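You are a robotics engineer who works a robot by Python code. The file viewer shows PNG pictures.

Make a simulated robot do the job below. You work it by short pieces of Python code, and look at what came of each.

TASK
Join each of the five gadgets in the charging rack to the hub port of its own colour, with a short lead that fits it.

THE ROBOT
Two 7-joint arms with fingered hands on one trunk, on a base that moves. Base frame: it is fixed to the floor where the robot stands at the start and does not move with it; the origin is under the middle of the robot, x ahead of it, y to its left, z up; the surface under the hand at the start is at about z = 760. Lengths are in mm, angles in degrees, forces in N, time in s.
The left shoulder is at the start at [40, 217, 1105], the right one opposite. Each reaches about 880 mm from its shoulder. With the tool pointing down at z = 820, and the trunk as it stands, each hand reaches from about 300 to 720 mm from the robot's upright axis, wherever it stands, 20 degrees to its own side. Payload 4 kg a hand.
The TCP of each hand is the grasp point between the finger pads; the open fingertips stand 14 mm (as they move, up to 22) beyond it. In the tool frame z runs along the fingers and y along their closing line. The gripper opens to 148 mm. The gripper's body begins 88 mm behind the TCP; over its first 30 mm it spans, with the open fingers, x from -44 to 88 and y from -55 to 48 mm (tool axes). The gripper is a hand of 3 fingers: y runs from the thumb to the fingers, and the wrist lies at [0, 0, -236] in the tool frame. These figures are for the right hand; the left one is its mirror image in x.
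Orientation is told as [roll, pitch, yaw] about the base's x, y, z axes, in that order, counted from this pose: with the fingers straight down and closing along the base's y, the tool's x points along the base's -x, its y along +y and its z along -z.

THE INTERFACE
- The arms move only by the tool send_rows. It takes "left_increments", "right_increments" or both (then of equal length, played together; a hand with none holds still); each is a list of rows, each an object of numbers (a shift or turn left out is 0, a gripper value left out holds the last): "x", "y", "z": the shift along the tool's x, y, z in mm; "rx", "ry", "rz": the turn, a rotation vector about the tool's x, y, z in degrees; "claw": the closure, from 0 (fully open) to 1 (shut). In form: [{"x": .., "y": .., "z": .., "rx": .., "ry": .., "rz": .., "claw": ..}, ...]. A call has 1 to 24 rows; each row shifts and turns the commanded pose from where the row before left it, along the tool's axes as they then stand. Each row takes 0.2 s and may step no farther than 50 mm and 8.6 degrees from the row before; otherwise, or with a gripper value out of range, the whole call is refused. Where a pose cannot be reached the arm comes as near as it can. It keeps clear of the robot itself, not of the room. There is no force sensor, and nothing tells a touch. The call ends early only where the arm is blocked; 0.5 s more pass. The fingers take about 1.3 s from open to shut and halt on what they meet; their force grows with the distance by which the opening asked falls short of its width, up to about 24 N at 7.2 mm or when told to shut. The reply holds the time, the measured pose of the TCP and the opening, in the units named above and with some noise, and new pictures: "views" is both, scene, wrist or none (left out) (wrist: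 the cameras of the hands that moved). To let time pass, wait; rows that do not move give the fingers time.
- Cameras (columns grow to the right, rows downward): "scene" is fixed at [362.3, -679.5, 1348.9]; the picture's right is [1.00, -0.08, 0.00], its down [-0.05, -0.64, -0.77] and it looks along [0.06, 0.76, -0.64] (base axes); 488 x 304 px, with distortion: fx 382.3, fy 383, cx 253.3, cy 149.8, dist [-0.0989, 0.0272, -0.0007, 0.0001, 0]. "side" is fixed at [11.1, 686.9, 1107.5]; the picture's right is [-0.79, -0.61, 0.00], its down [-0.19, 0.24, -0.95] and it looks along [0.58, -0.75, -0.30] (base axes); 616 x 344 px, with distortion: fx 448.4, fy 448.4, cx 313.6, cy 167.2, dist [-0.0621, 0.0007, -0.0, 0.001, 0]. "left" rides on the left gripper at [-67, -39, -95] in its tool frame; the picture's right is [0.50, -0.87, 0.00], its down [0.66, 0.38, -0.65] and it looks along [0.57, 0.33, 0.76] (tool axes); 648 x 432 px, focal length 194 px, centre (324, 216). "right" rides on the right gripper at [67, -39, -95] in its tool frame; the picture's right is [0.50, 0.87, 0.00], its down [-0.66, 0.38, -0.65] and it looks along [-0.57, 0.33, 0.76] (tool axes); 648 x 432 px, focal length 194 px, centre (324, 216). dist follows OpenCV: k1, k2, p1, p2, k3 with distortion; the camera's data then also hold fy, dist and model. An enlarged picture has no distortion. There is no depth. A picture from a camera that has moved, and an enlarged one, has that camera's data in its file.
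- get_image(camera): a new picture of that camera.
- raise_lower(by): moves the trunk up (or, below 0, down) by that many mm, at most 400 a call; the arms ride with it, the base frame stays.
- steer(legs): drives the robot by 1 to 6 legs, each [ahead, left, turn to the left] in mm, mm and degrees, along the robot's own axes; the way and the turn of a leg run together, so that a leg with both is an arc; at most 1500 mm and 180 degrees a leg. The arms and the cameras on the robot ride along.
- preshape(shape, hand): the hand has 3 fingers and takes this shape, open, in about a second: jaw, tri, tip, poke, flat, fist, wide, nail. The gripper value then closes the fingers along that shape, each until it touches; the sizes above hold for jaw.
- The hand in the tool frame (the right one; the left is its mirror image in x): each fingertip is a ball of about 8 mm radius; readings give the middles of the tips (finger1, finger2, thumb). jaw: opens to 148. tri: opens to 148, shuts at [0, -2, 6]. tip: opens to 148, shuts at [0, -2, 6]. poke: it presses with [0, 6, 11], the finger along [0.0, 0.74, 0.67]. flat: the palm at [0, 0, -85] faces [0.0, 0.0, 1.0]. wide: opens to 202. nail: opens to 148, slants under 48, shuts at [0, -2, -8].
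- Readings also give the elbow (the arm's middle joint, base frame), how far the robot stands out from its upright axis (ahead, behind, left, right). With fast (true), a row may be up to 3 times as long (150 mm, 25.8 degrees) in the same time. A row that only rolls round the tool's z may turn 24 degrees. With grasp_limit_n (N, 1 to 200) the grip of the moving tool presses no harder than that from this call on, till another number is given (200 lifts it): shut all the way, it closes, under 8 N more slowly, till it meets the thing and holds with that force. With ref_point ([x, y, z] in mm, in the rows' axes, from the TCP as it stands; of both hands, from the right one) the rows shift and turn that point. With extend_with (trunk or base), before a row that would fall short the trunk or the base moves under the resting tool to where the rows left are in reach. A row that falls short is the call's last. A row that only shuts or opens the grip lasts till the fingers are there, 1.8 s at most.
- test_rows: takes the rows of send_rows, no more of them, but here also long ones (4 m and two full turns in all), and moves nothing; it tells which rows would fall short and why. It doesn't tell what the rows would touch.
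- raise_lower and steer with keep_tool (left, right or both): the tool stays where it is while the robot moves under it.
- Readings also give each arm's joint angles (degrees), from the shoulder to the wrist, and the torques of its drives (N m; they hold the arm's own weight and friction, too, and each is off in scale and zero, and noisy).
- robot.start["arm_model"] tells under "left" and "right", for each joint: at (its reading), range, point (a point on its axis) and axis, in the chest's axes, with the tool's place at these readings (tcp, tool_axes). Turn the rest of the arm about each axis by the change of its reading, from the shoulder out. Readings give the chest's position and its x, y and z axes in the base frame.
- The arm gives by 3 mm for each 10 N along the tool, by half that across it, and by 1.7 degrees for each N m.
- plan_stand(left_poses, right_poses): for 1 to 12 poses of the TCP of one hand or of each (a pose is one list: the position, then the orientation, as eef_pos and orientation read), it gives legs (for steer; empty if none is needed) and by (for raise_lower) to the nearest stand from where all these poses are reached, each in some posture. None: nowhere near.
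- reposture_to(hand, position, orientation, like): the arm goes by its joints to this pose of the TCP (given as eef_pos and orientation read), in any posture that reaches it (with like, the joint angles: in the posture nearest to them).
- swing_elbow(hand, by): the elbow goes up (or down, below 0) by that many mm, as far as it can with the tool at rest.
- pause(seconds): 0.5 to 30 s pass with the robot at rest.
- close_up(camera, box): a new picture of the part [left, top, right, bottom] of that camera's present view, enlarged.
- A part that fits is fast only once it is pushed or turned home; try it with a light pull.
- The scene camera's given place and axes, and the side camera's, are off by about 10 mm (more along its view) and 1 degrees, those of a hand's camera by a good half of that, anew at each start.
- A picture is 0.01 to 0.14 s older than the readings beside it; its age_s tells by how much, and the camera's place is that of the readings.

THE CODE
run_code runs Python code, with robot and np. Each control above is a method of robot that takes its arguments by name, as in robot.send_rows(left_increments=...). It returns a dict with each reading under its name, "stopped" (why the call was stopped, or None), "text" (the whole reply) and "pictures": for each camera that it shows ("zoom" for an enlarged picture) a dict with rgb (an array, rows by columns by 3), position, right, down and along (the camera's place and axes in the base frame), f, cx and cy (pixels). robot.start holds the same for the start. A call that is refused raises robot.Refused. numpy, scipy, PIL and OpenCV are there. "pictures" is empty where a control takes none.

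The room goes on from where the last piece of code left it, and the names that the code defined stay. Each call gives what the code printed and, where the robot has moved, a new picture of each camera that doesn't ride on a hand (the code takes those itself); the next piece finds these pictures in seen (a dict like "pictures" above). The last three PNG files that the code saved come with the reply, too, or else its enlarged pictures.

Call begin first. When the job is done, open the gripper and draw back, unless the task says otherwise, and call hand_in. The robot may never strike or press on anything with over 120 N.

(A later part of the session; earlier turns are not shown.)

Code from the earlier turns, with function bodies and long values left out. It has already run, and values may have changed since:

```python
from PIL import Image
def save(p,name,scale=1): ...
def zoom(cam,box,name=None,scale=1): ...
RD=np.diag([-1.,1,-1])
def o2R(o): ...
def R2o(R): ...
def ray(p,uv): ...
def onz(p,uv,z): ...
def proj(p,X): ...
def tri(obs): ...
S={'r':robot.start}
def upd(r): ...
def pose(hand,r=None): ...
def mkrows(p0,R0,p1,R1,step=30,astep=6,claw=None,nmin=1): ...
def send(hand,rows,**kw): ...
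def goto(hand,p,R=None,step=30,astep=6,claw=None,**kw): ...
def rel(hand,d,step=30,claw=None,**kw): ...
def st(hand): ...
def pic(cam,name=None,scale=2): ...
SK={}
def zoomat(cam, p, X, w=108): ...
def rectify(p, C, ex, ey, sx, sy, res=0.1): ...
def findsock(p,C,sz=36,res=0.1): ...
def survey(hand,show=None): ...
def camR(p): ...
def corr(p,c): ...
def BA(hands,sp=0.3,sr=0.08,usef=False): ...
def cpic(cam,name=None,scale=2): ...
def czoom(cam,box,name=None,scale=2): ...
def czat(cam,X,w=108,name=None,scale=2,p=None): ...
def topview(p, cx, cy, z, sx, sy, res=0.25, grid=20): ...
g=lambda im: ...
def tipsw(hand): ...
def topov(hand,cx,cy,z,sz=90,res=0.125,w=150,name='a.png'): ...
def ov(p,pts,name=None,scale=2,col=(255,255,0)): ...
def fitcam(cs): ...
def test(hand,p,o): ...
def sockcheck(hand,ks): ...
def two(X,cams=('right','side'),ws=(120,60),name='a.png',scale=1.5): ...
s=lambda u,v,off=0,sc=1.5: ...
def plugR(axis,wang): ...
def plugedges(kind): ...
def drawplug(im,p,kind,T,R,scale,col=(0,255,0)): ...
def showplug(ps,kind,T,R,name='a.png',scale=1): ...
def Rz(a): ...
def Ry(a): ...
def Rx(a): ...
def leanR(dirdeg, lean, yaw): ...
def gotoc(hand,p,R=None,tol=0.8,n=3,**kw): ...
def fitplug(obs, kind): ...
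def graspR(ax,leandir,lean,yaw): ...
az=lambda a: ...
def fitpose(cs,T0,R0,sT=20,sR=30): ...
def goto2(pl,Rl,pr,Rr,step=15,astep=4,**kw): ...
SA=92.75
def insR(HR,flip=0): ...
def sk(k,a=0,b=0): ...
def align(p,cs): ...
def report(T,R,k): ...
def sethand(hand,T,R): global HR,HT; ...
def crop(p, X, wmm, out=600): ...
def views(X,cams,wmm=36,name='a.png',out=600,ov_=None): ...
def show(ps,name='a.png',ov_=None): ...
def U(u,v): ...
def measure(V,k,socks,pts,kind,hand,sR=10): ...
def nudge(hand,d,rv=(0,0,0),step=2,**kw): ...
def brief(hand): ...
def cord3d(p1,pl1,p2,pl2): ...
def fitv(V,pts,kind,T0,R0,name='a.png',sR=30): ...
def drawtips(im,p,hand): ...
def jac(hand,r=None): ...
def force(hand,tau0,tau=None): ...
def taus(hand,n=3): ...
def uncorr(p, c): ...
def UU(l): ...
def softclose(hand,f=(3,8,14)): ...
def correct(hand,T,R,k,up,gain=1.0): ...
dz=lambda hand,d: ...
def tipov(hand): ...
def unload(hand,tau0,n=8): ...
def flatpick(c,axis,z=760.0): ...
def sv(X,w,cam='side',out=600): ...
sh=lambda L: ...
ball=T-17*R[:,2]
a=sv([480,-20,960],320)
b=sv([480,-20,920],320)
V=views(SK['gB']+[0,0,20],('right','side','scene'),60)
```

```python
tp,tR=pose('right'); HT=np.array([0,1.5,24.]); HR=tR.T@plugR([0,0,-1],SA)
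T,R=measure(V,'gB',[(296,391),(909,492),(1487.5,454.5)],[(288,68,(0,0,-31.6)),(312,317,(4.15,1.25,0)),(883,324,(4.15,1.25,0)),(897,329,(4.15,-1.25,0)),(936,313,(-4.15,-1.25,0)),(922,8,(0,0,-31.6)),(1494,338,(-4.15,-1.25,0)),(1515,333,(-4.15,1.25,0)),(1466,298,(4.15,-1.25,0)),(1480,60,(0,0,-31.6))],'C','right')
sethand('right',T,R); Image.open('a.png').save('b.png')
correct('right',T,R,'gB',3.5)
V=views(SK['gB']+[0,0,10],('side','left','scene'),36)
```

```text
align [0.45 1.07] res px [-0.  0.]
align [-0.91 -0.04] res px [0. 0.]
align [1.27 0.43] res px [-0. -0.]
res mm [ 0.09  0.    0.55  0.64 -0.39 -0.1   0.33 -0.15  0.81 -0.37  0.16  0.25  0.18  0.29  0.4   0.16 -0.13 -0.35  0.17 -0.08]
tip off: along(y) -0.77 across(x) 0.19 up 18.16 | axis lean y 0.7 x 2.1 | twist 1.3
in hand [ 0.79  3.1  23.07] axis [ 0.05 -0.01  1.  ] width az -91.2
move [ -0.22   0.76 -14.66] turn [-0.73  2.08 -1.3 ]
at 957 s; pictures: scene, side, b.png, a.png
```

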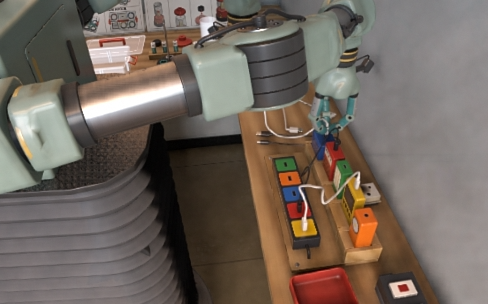

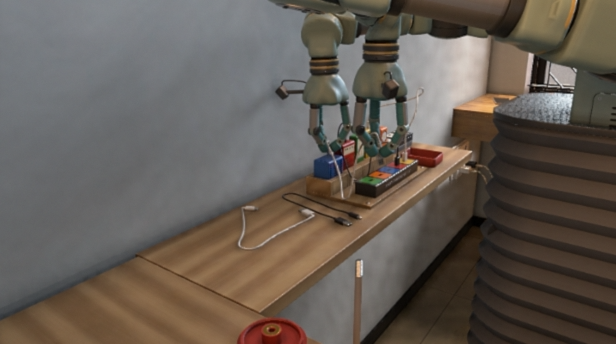

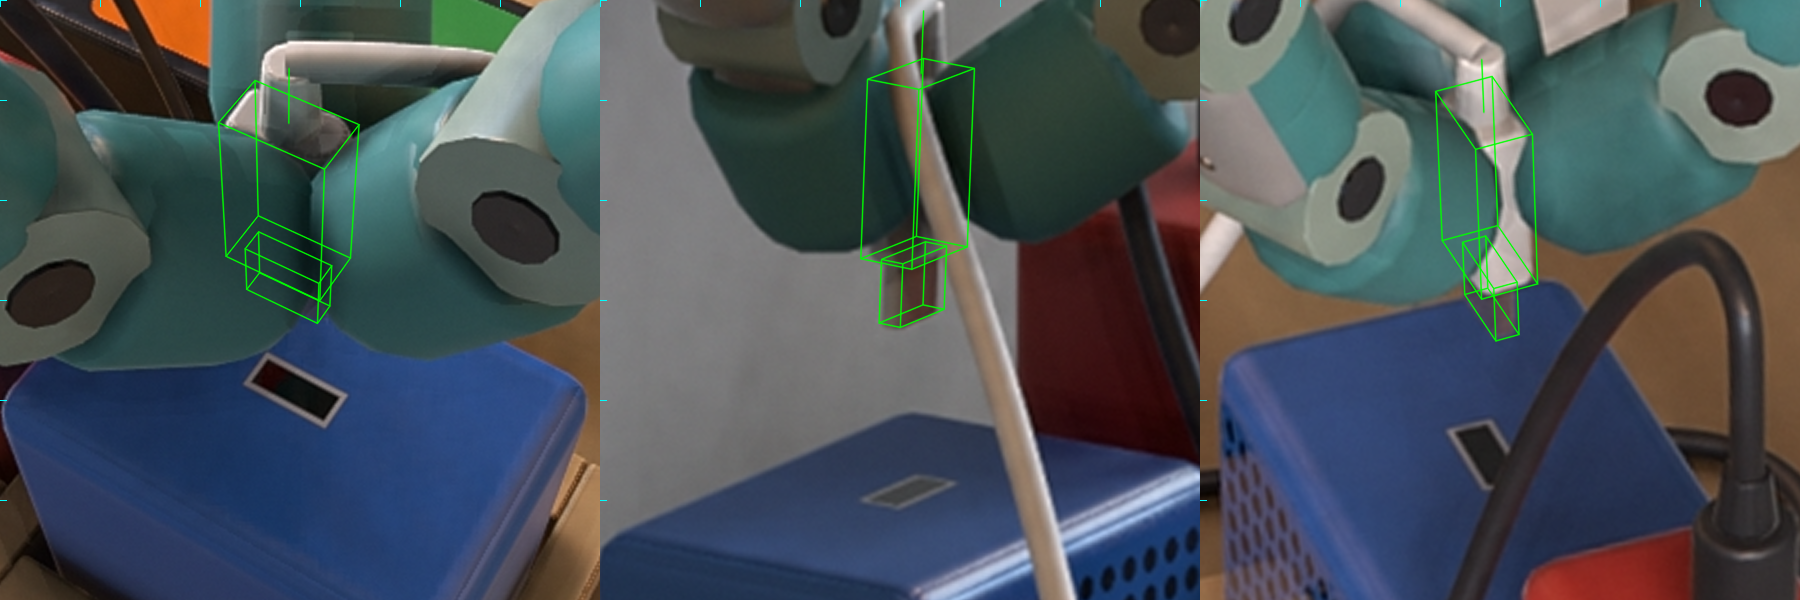

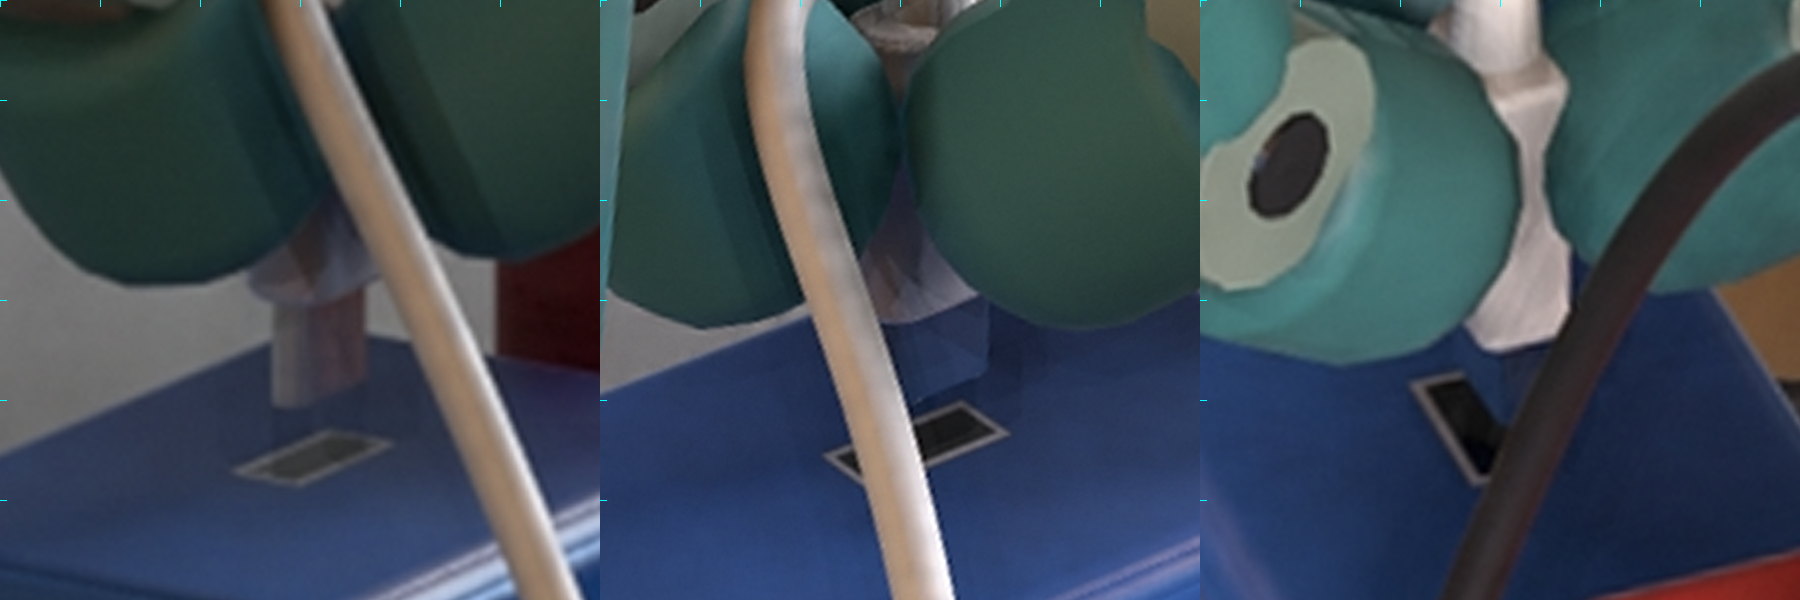

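```python
send('right',[dz('right',[-0.8,1.4,-1.2]),dz('right',[0,0,-1.3]),{}])
V=views(SK['gB']+[0,0,6],('side','left','scene'),28); V1=views(SK['gB']+[0,0,6],('right',),28,name='b.png')
```

```text
at 958 s; pictures: scene, side, a.png, b.png
```

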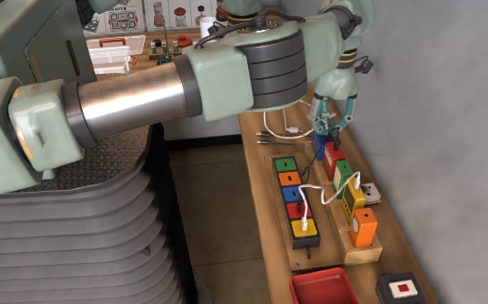

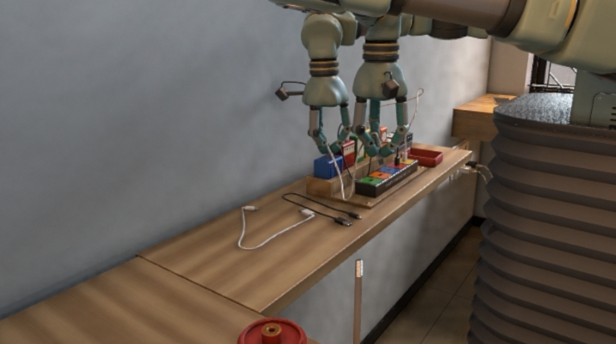

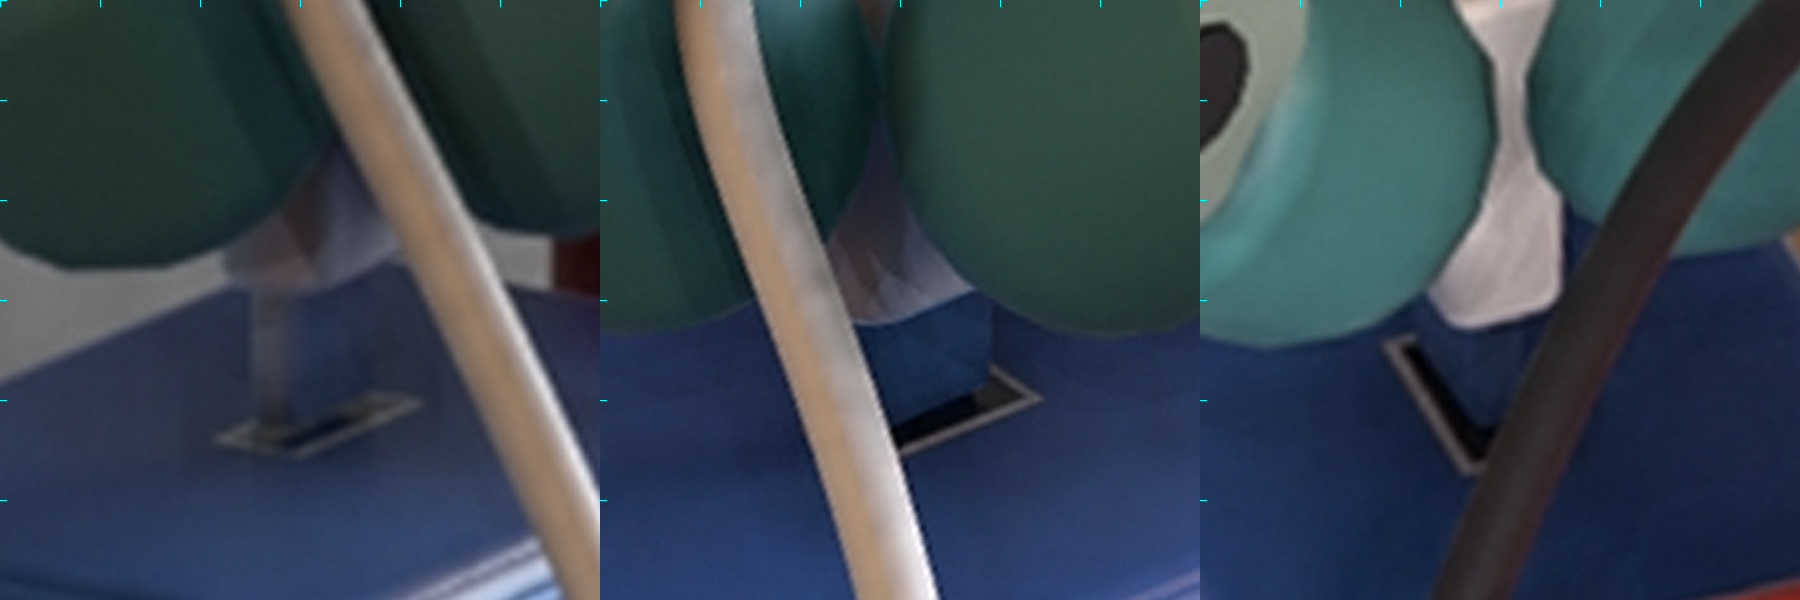

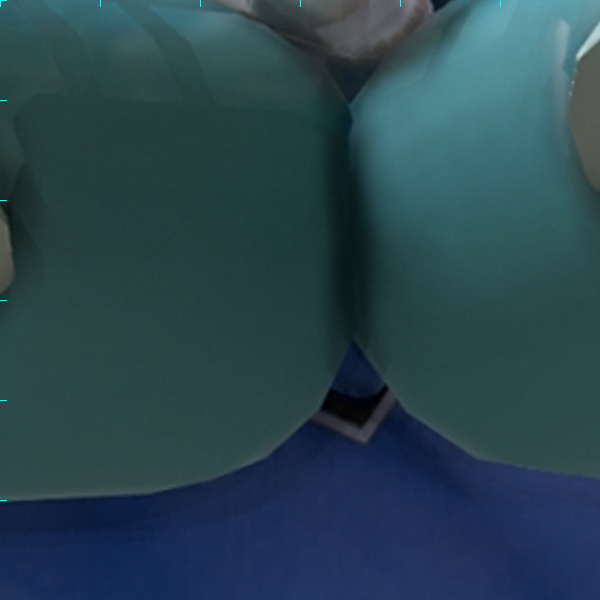

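```python
tau0=np.array(S['r']['right_joint torques'])
send('right',[dz('right',[-0.1,-0.3,-1.5]),{}]); print(pose('right')[0],force('right',tau0))
for i in range(5):
    send('right',[dz('right',[0,0,-1.5]),{}])
    F=force('right',tau0); print(pose('right')[0],F,S['r']['right_gripper_width'])
    if F[2]<-7: break
print(S['r']['right_fingertips'])
V=views(SK['gB']+[0,0,10],('side','left','scene'),36)
```

```text
[555.5 -54.6 862.3] [ 0.38 -0.3  -0.51]
[554.8 -54.  863.1] [ 0.93 -0.18 -1.75] 10.7
[554.8 -55.  860.6] [ 0.18  0.81 -4.07] 11.2
[554.6 -55.5 860.1] [ 0.01  0.23 -6.19] 11.3
[554.8 -55.  859. ] [ 0.63  0.03 -7.33] 11.4
[[7.0, 3.5, 3.2], [-9.4, 4.0, 3.4], [0.6, -8.1, 3.1]]
at 963 s; pictures: scene, side, a.png
```

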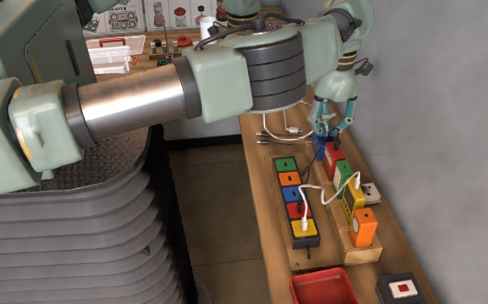

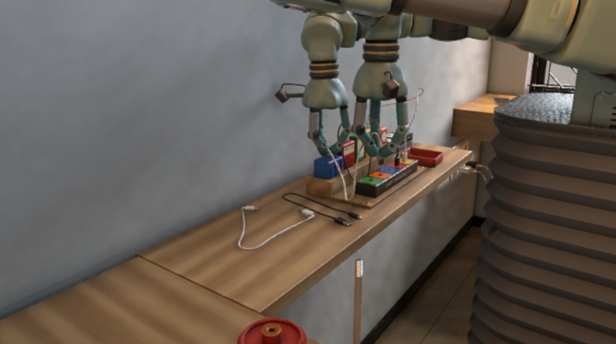

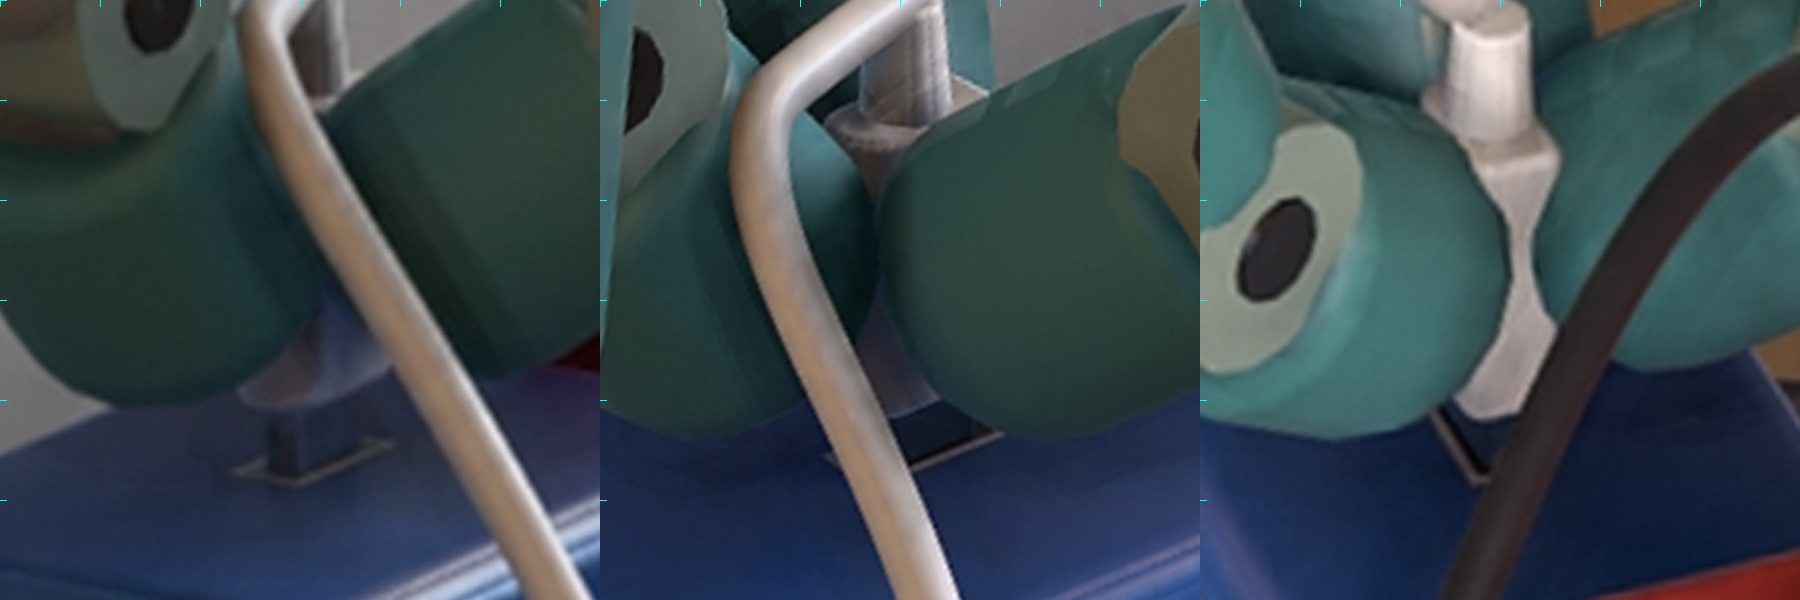

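```python
for i in range(6):
    send('right',[dz('right',[0,0,-1.5]),{}])
    F=force('right',tau0); print(pose('right')[0],F,S['r']['right_gripper_width'])
    if F[2]<-11.5: break
print(S['r']['right_fingertips'])
V=views(SK['gB']+[0,0,10],('side','left','scene'),36)
```

```text
[554.6 -56.2 857.7] [ 0.36 -0.19 -7.55] 11.6
[555.1 -55.4 857.8] [ 0.43  0.21 -9.61] 11.7
[556.8 -55.1 854.6] [ 1.32  0.11 -7.7 ] 11.8
[556.8 -55.  854.2] [ 1.31  0.65 -9.13] 11.8
[556.2 -54.6 852.7] [  1.09  -0.19 -11.01] 11.9
[556.2 -54.4 854. ] [  1.54  -0.65 -12.47] 12.6
[[7.0, 3.5, 3.2], [-9.4, 4.0, 3.4], [0.6, -8.1, 3.1]]
at 969 s; pictures: scene, side, a.png
```

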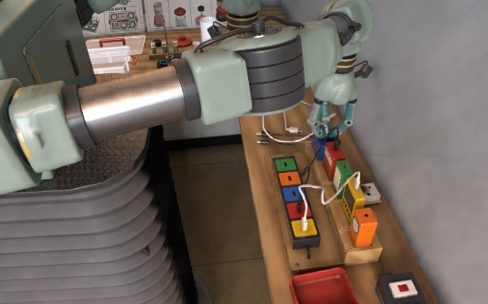

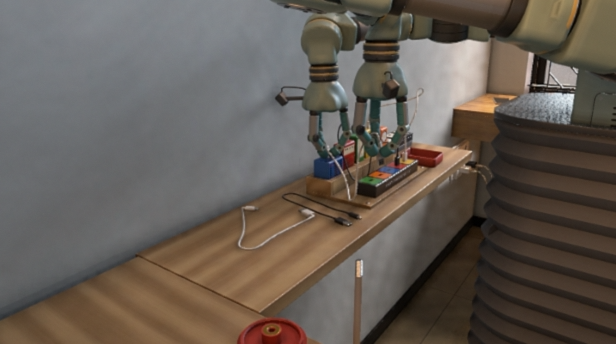

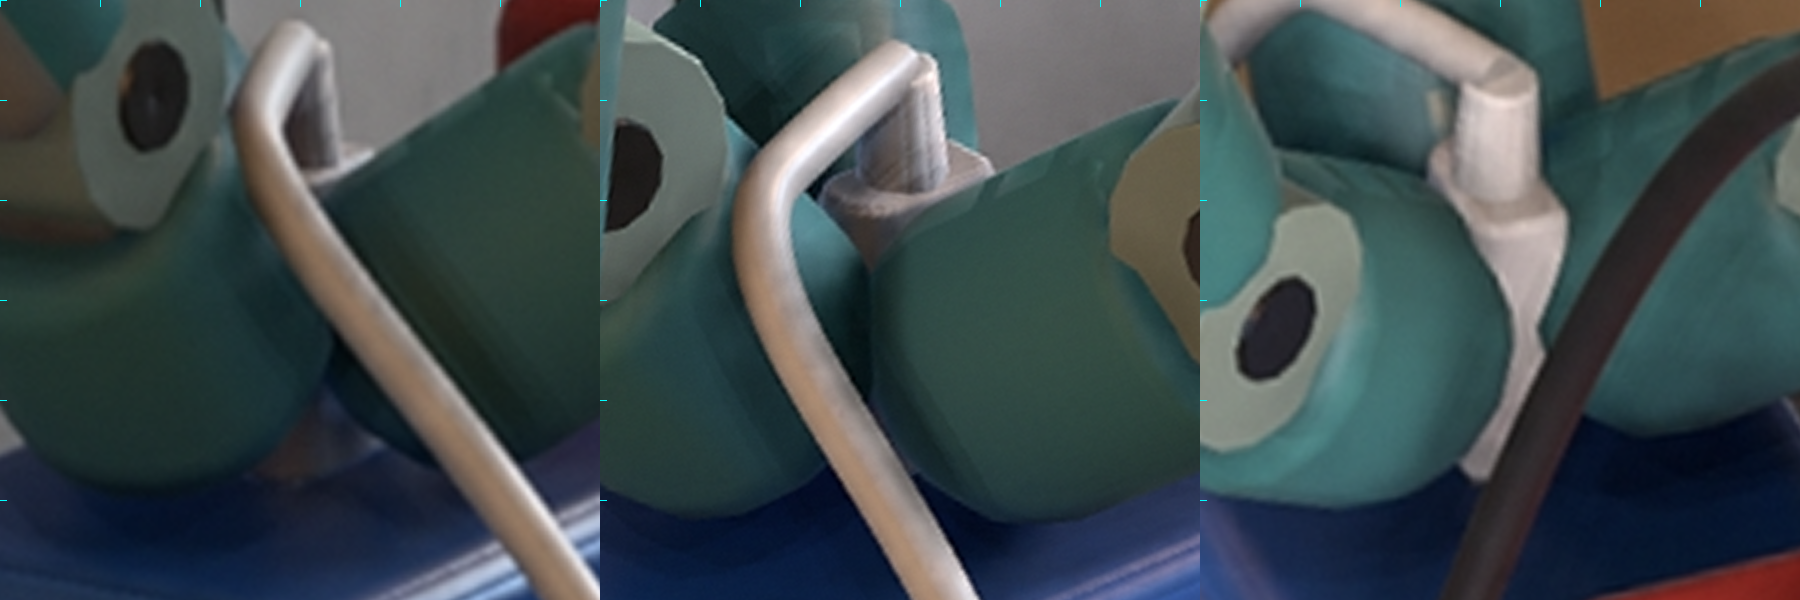

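```python
send('right',[dz('right',[-0.6,0,0]),{}])
unload('right',tau0)
send('right',[{'claw':0.85},{'claw':0.75},{'claw':0.68},{}]); upd(robot.pause(seconds=0.5))
V=views(SK['gB']+[0,0,14],('right','side','left'),50)
V2=views([490,-40,850],('right','side','scene'),240,name='b.png')
```

```text
unloaded [554.7 -56.  853.3] [ 0.38 -0.58 -1.93]
at 976 s; pictures: scene, side, a.png, b.png
```

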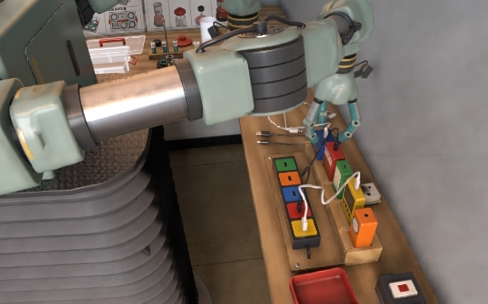

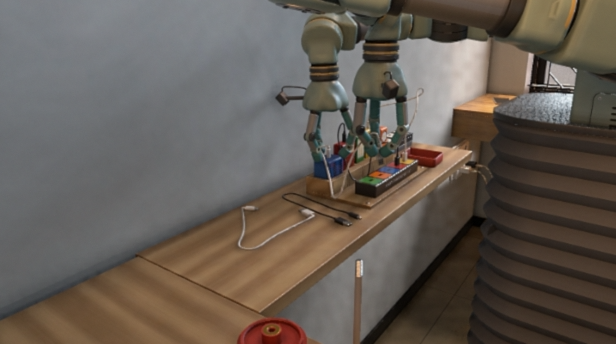

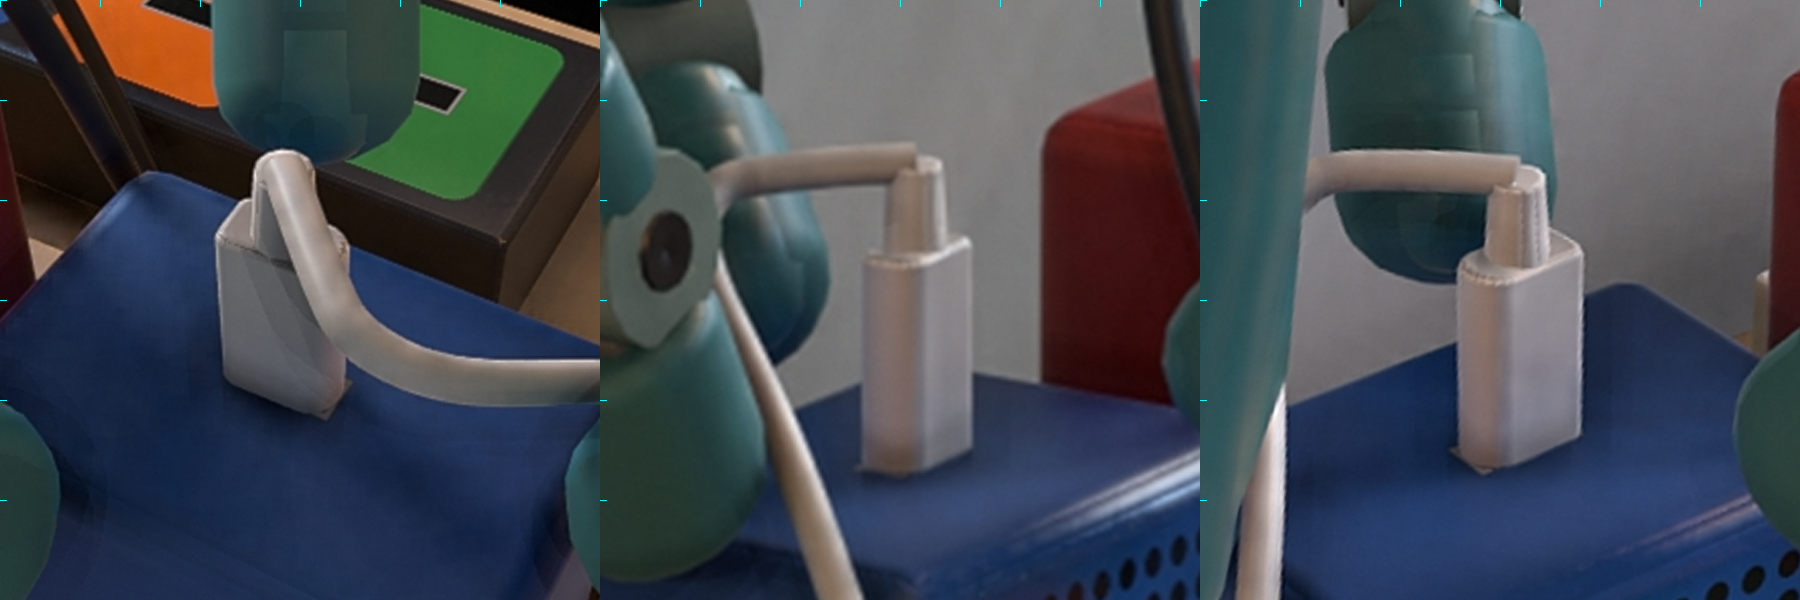

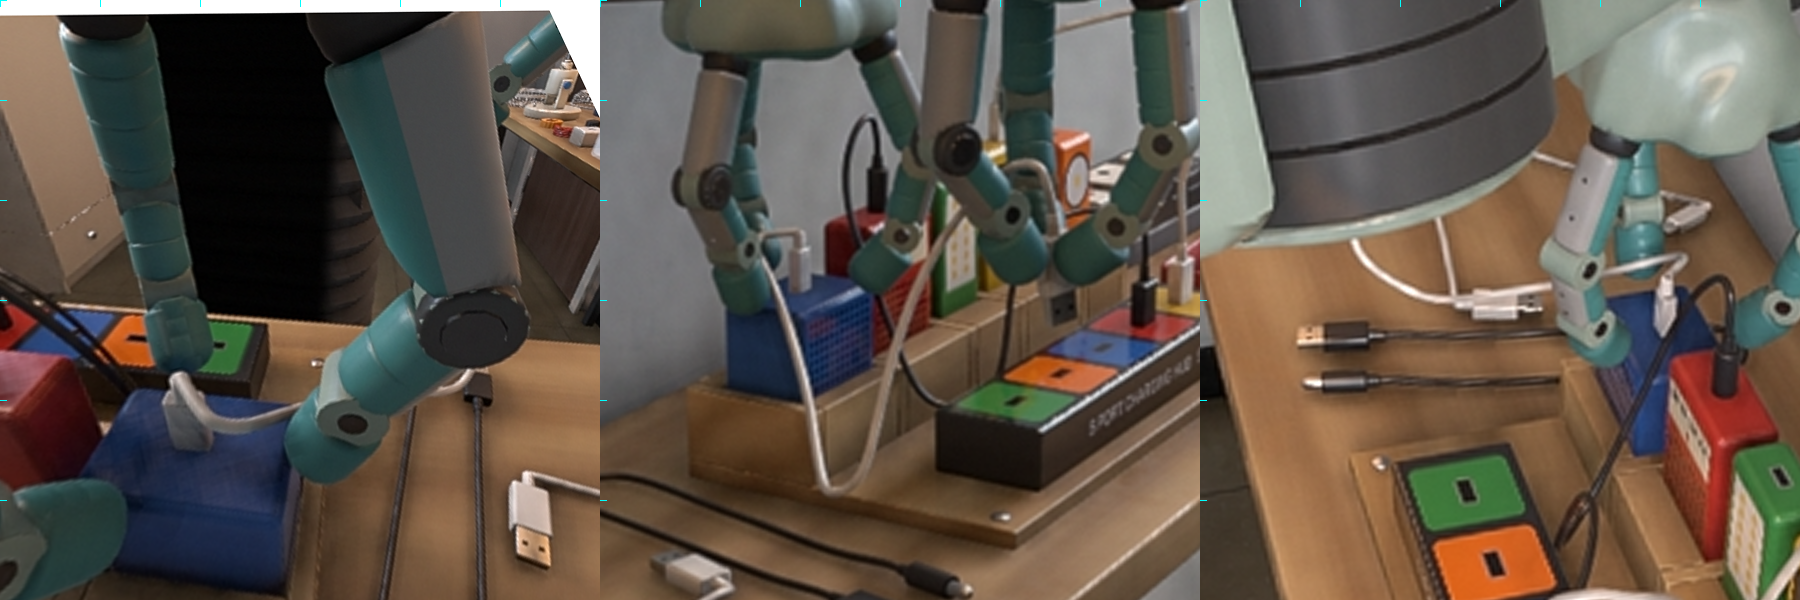

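```python
rel('right',[0,10,3],step=4)
rel('right',[0,2,30],step=6)
V2=views([530,-45,860],('right','side','left'),140,name='b.png')
```

```text
at 979 s; pictures: scene, side, b.png
```

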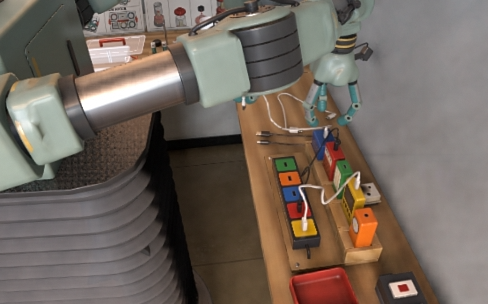

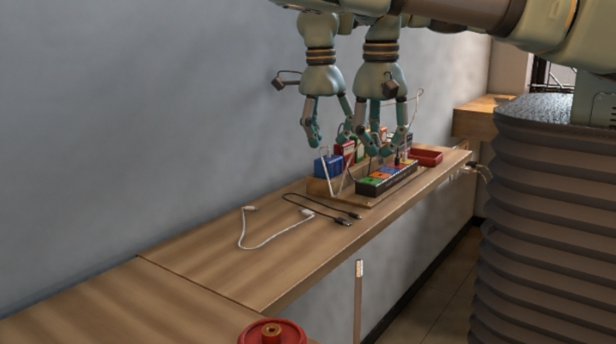

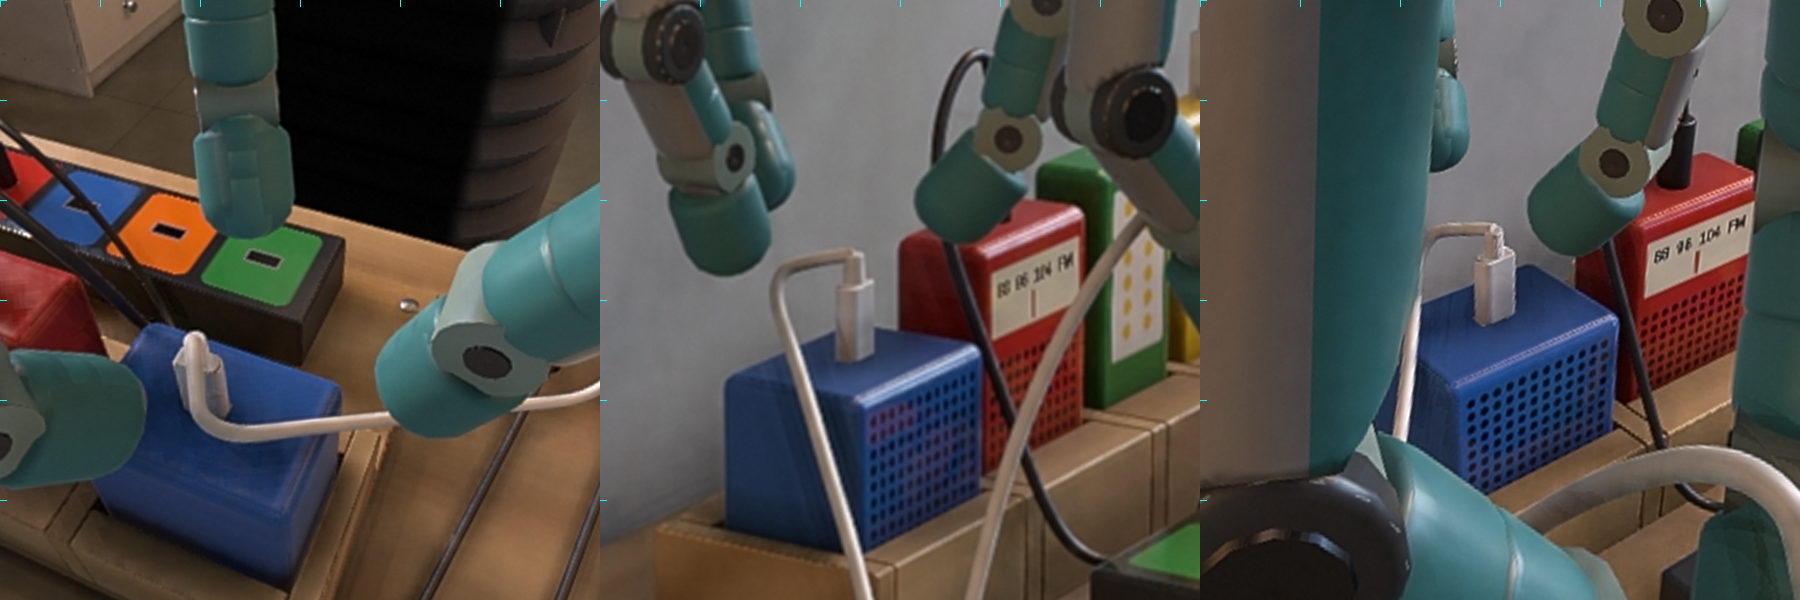

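```python
rel('right',[-5,0,130],step=20)
goto('right',[480,-250,1060],Rz(100)@RD,step=25,astep=8)
goto('right',[368,-335,1040],Rz(10)@RD,step=25,astep=8,claw=0.65)
goto('right',[364,-324,820],Rz(10)@RD,step=20)
goto('left',[455,-70,900],Rz(175)@RD,step=10); a=sv([490,-80,840],240)
goto('left',[469,-167,885],Rz(182.75)@RD,step=10)
goto('left',[469,-167,858],Rz(182.75)@RD,step=8); b=sv([490,-120,840],240); c=crop(cpic('left'),[490,-120,820],240); show([a,b,c],'b.png')
print(S['r']['left_joint angles'],S['r']['left_gripper_width'])
V=views(SK['hB']+[0,0,35],('left','side','right'),90)
```

```text
[95.0, 11.0, -99.2, 95.4, -116.1, 97.5, 146.6] 9.1
at 1001 s; pictures: scene, side, b.png, a.png
```

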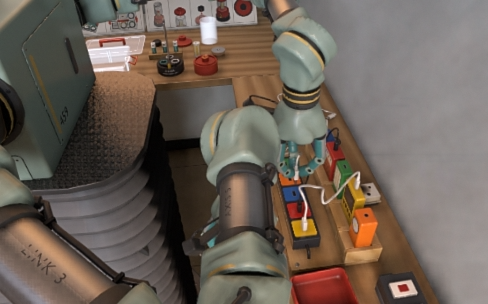

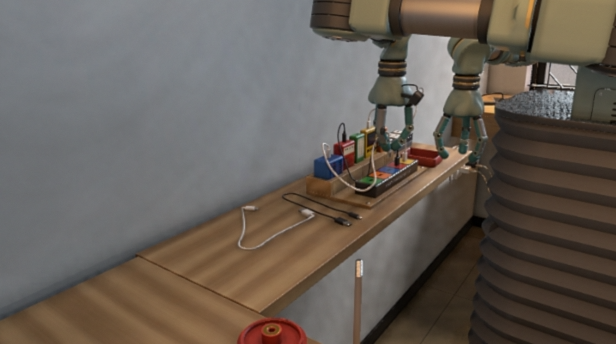

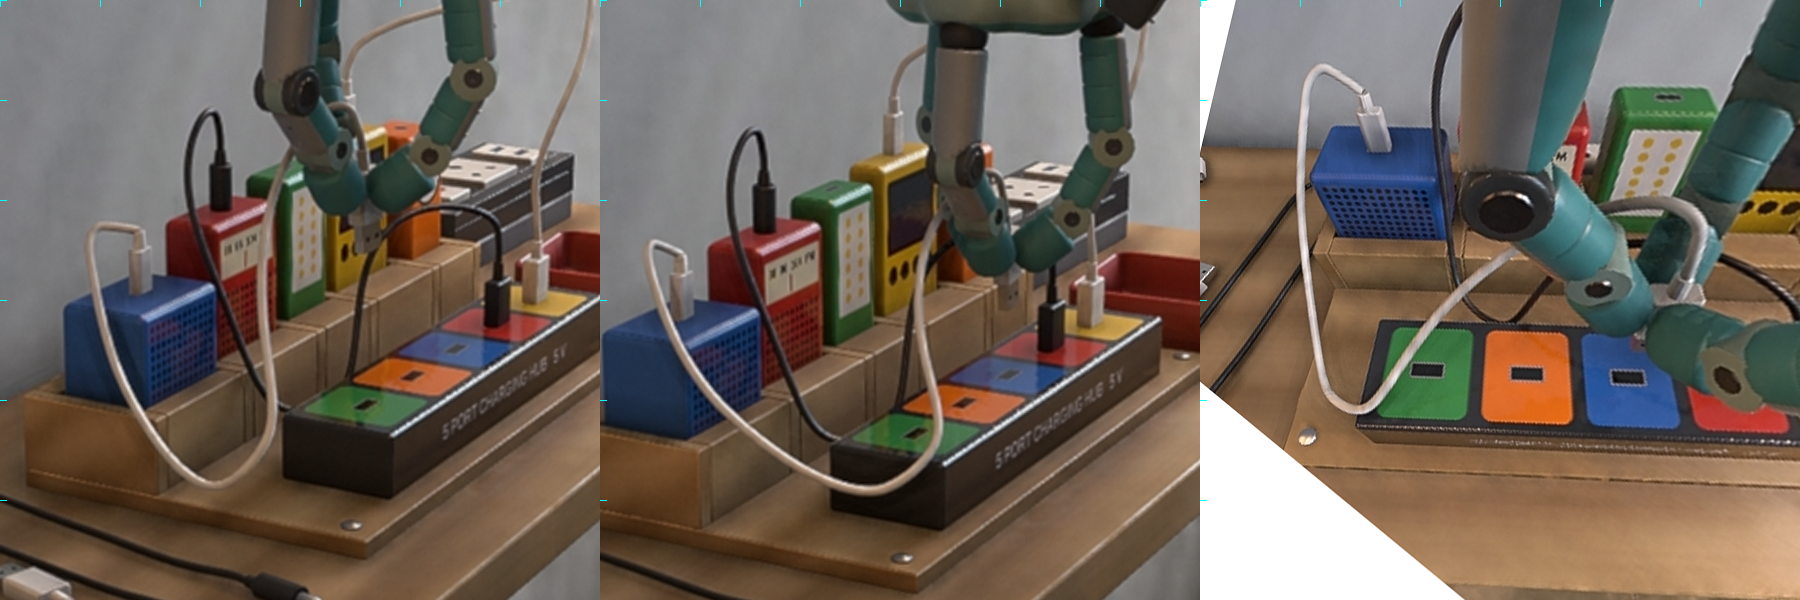

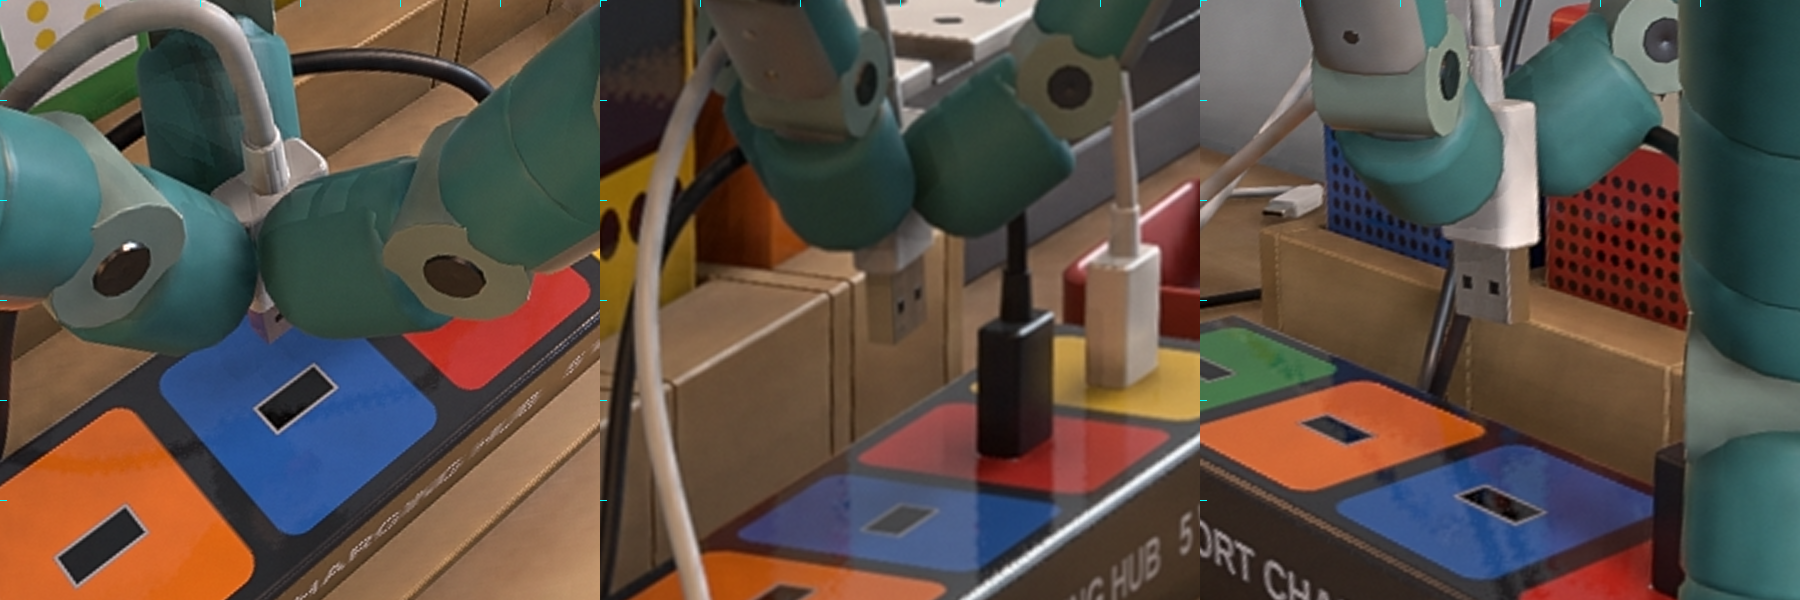

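```python
tp,tR=pose('left'); HT=np.array([0,6,31.]); HR=tR.T@plugR([0,0,-1],SA)
T,R=measure(V,'hB',[(295,398),(900,520),(1499,506)],[(868,341,(6,2.25,0)),(894,344,(6,-2.25,0)),(926,322,(-6,-2.25,0)),(1454,312,(6,-2.25,0)),(1507,323,(-6,-2.25,0)),(1529,318,(-6,2.25,0)),(1486,48,(0,0,-39.5)),(262,143,(0,0,-39.5)),(268,343,(6,-2.25,0))],'A','left')
sethand('left',T,R); Image.open('a.png').save('b.png')
correct('left',T,R,'hB',4.0)
V=views(SK['hB']+[0,0,15],('left','side','right'),50)
```

```text
align [0.9  1.54] res px [0. 0.]
align [0.   0.29] res px [-0.  0.]
align [0.16 1.32] res px [ 0. -0.]
res mm [-0.21 -0.2   0.03 -0.23 -0.02 -0.79 -0.15  0.04  0.04  0.33 -0.    0.22 -0.43  0.86 -0.08 -0.57 -0.2   0.31]
tip off: along(y) 1.68 across(x) -0.19 up 30.76 | axis lean y -3.7 x -1.2 | twist 1.8
in hand [-1.15  8.1  32.24] axis [-0.03  0.07  1.  ] width az -92.1
move [  0.27  -1.67 -26.76] turn [ 3.72 -1.13 -1.72]
at 1004 s; pictures: scene, side, b.png, a.png
```

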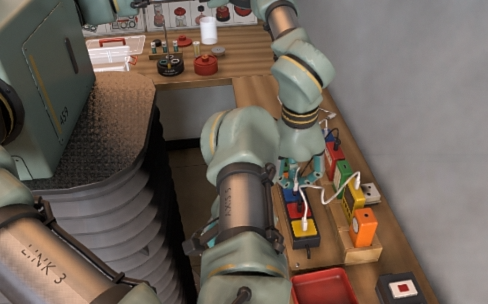

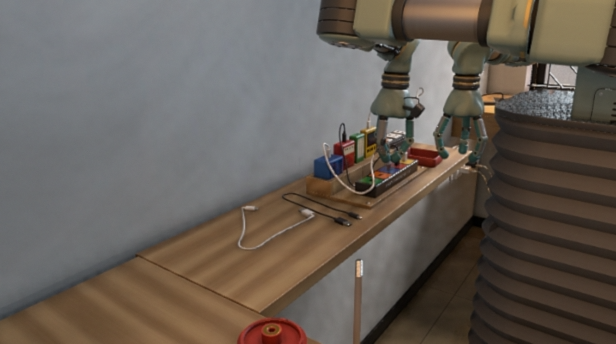

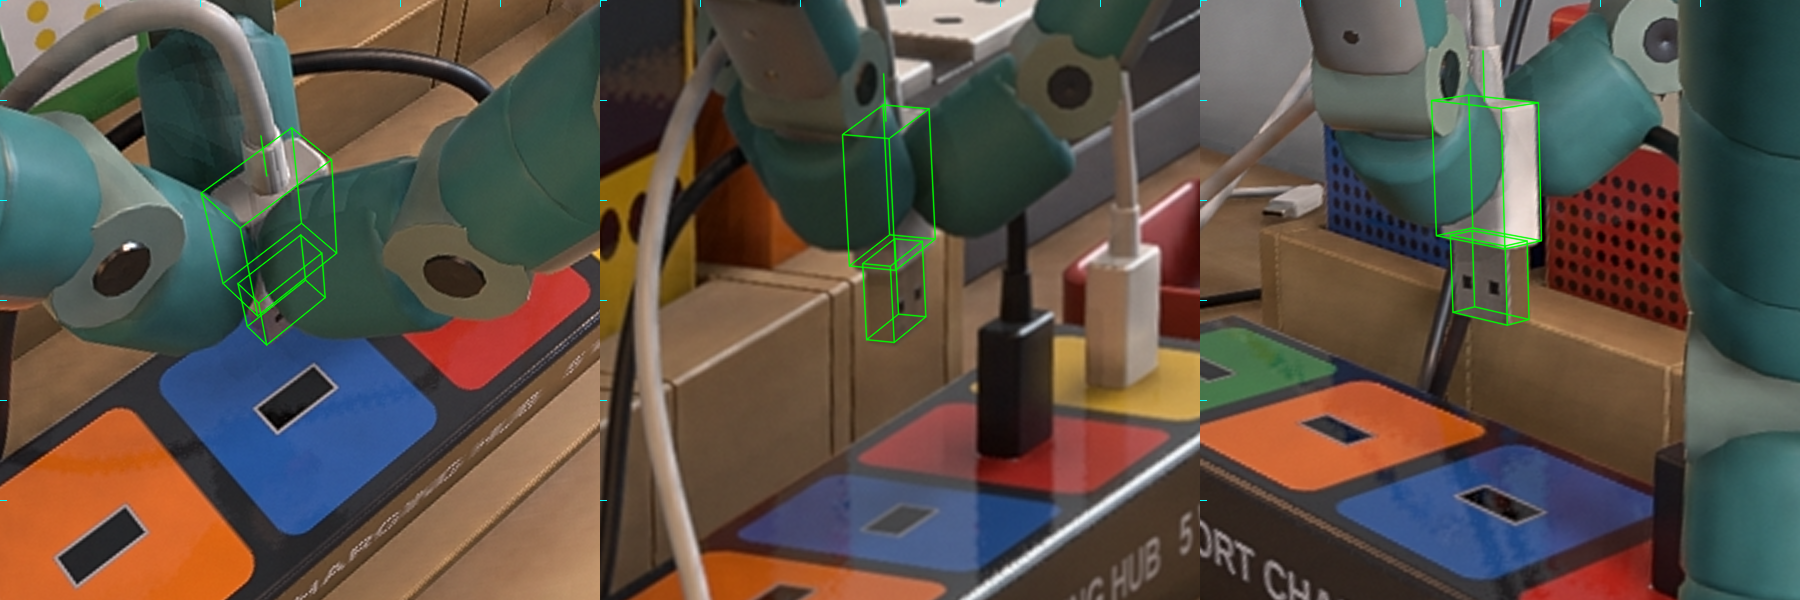

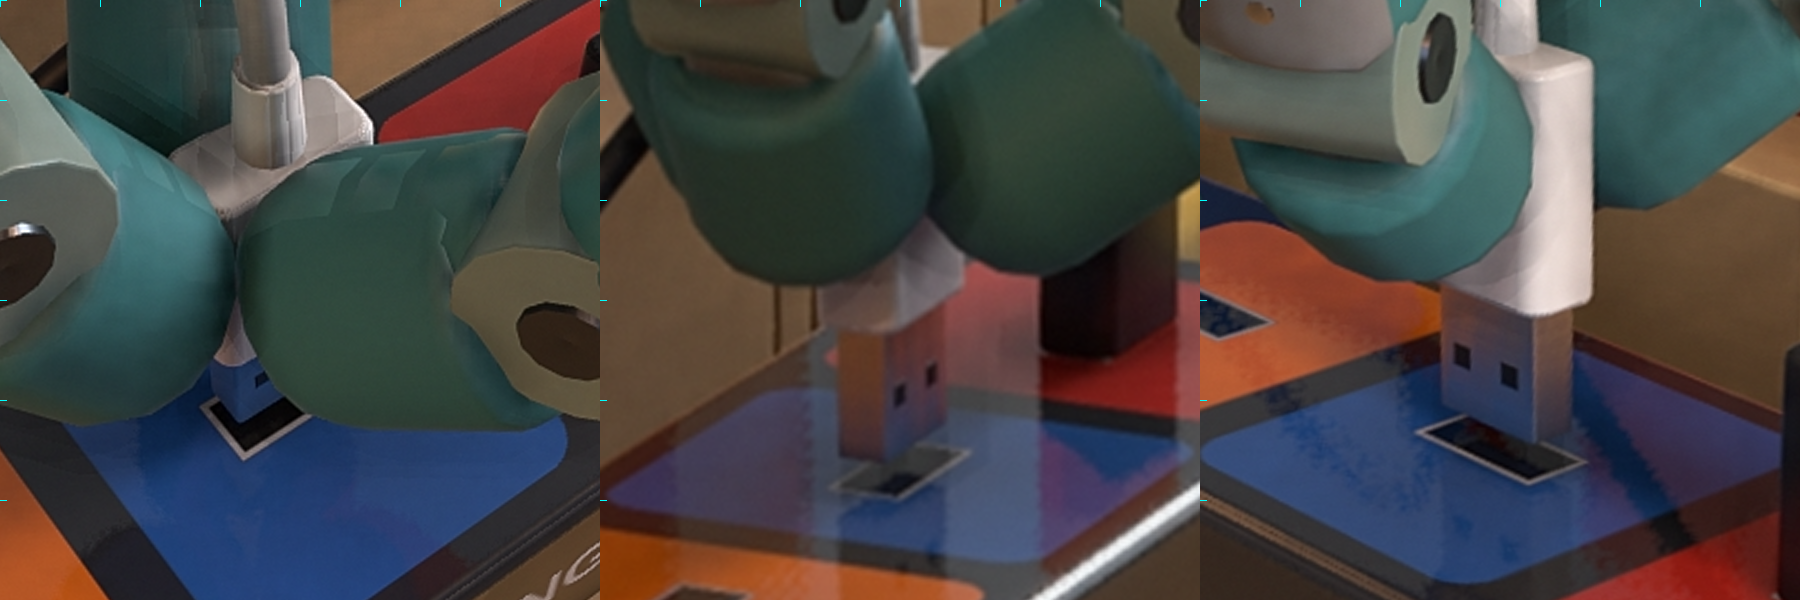

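```python
send('left',[dz('left',[-0.8,-0.1,-1.3]),{}])
V=views(SK['hB']+[0,0,12],('left','side','right'),45,name='b.png')
tau0=np.array(S['r']['left_joint torques'])
for i in range(3):
    send('left',[dz('left',[0,0,-2.0]),{}])
    F=force('left',tau0); print(pose('left')[0],F,S['r']['left_gripper_width'])
    if F[2]<-3.5: break
V=views(SK['hB']+[0,0,12],('left','side','right'),45)
```

```text
[ 468.7 -170.1  828.5] [ 0.11 -0.7  -0.72] 9.1
[ 468.7 -170.7  827.8] [-0.18 -0.76 -0.39] 9.1
[ 470.3 -170.5  826.8] [ 0.37 -1.43 -3.72] 9.1
at 1007 s; pictures: scene, side, b.png, a.png
```

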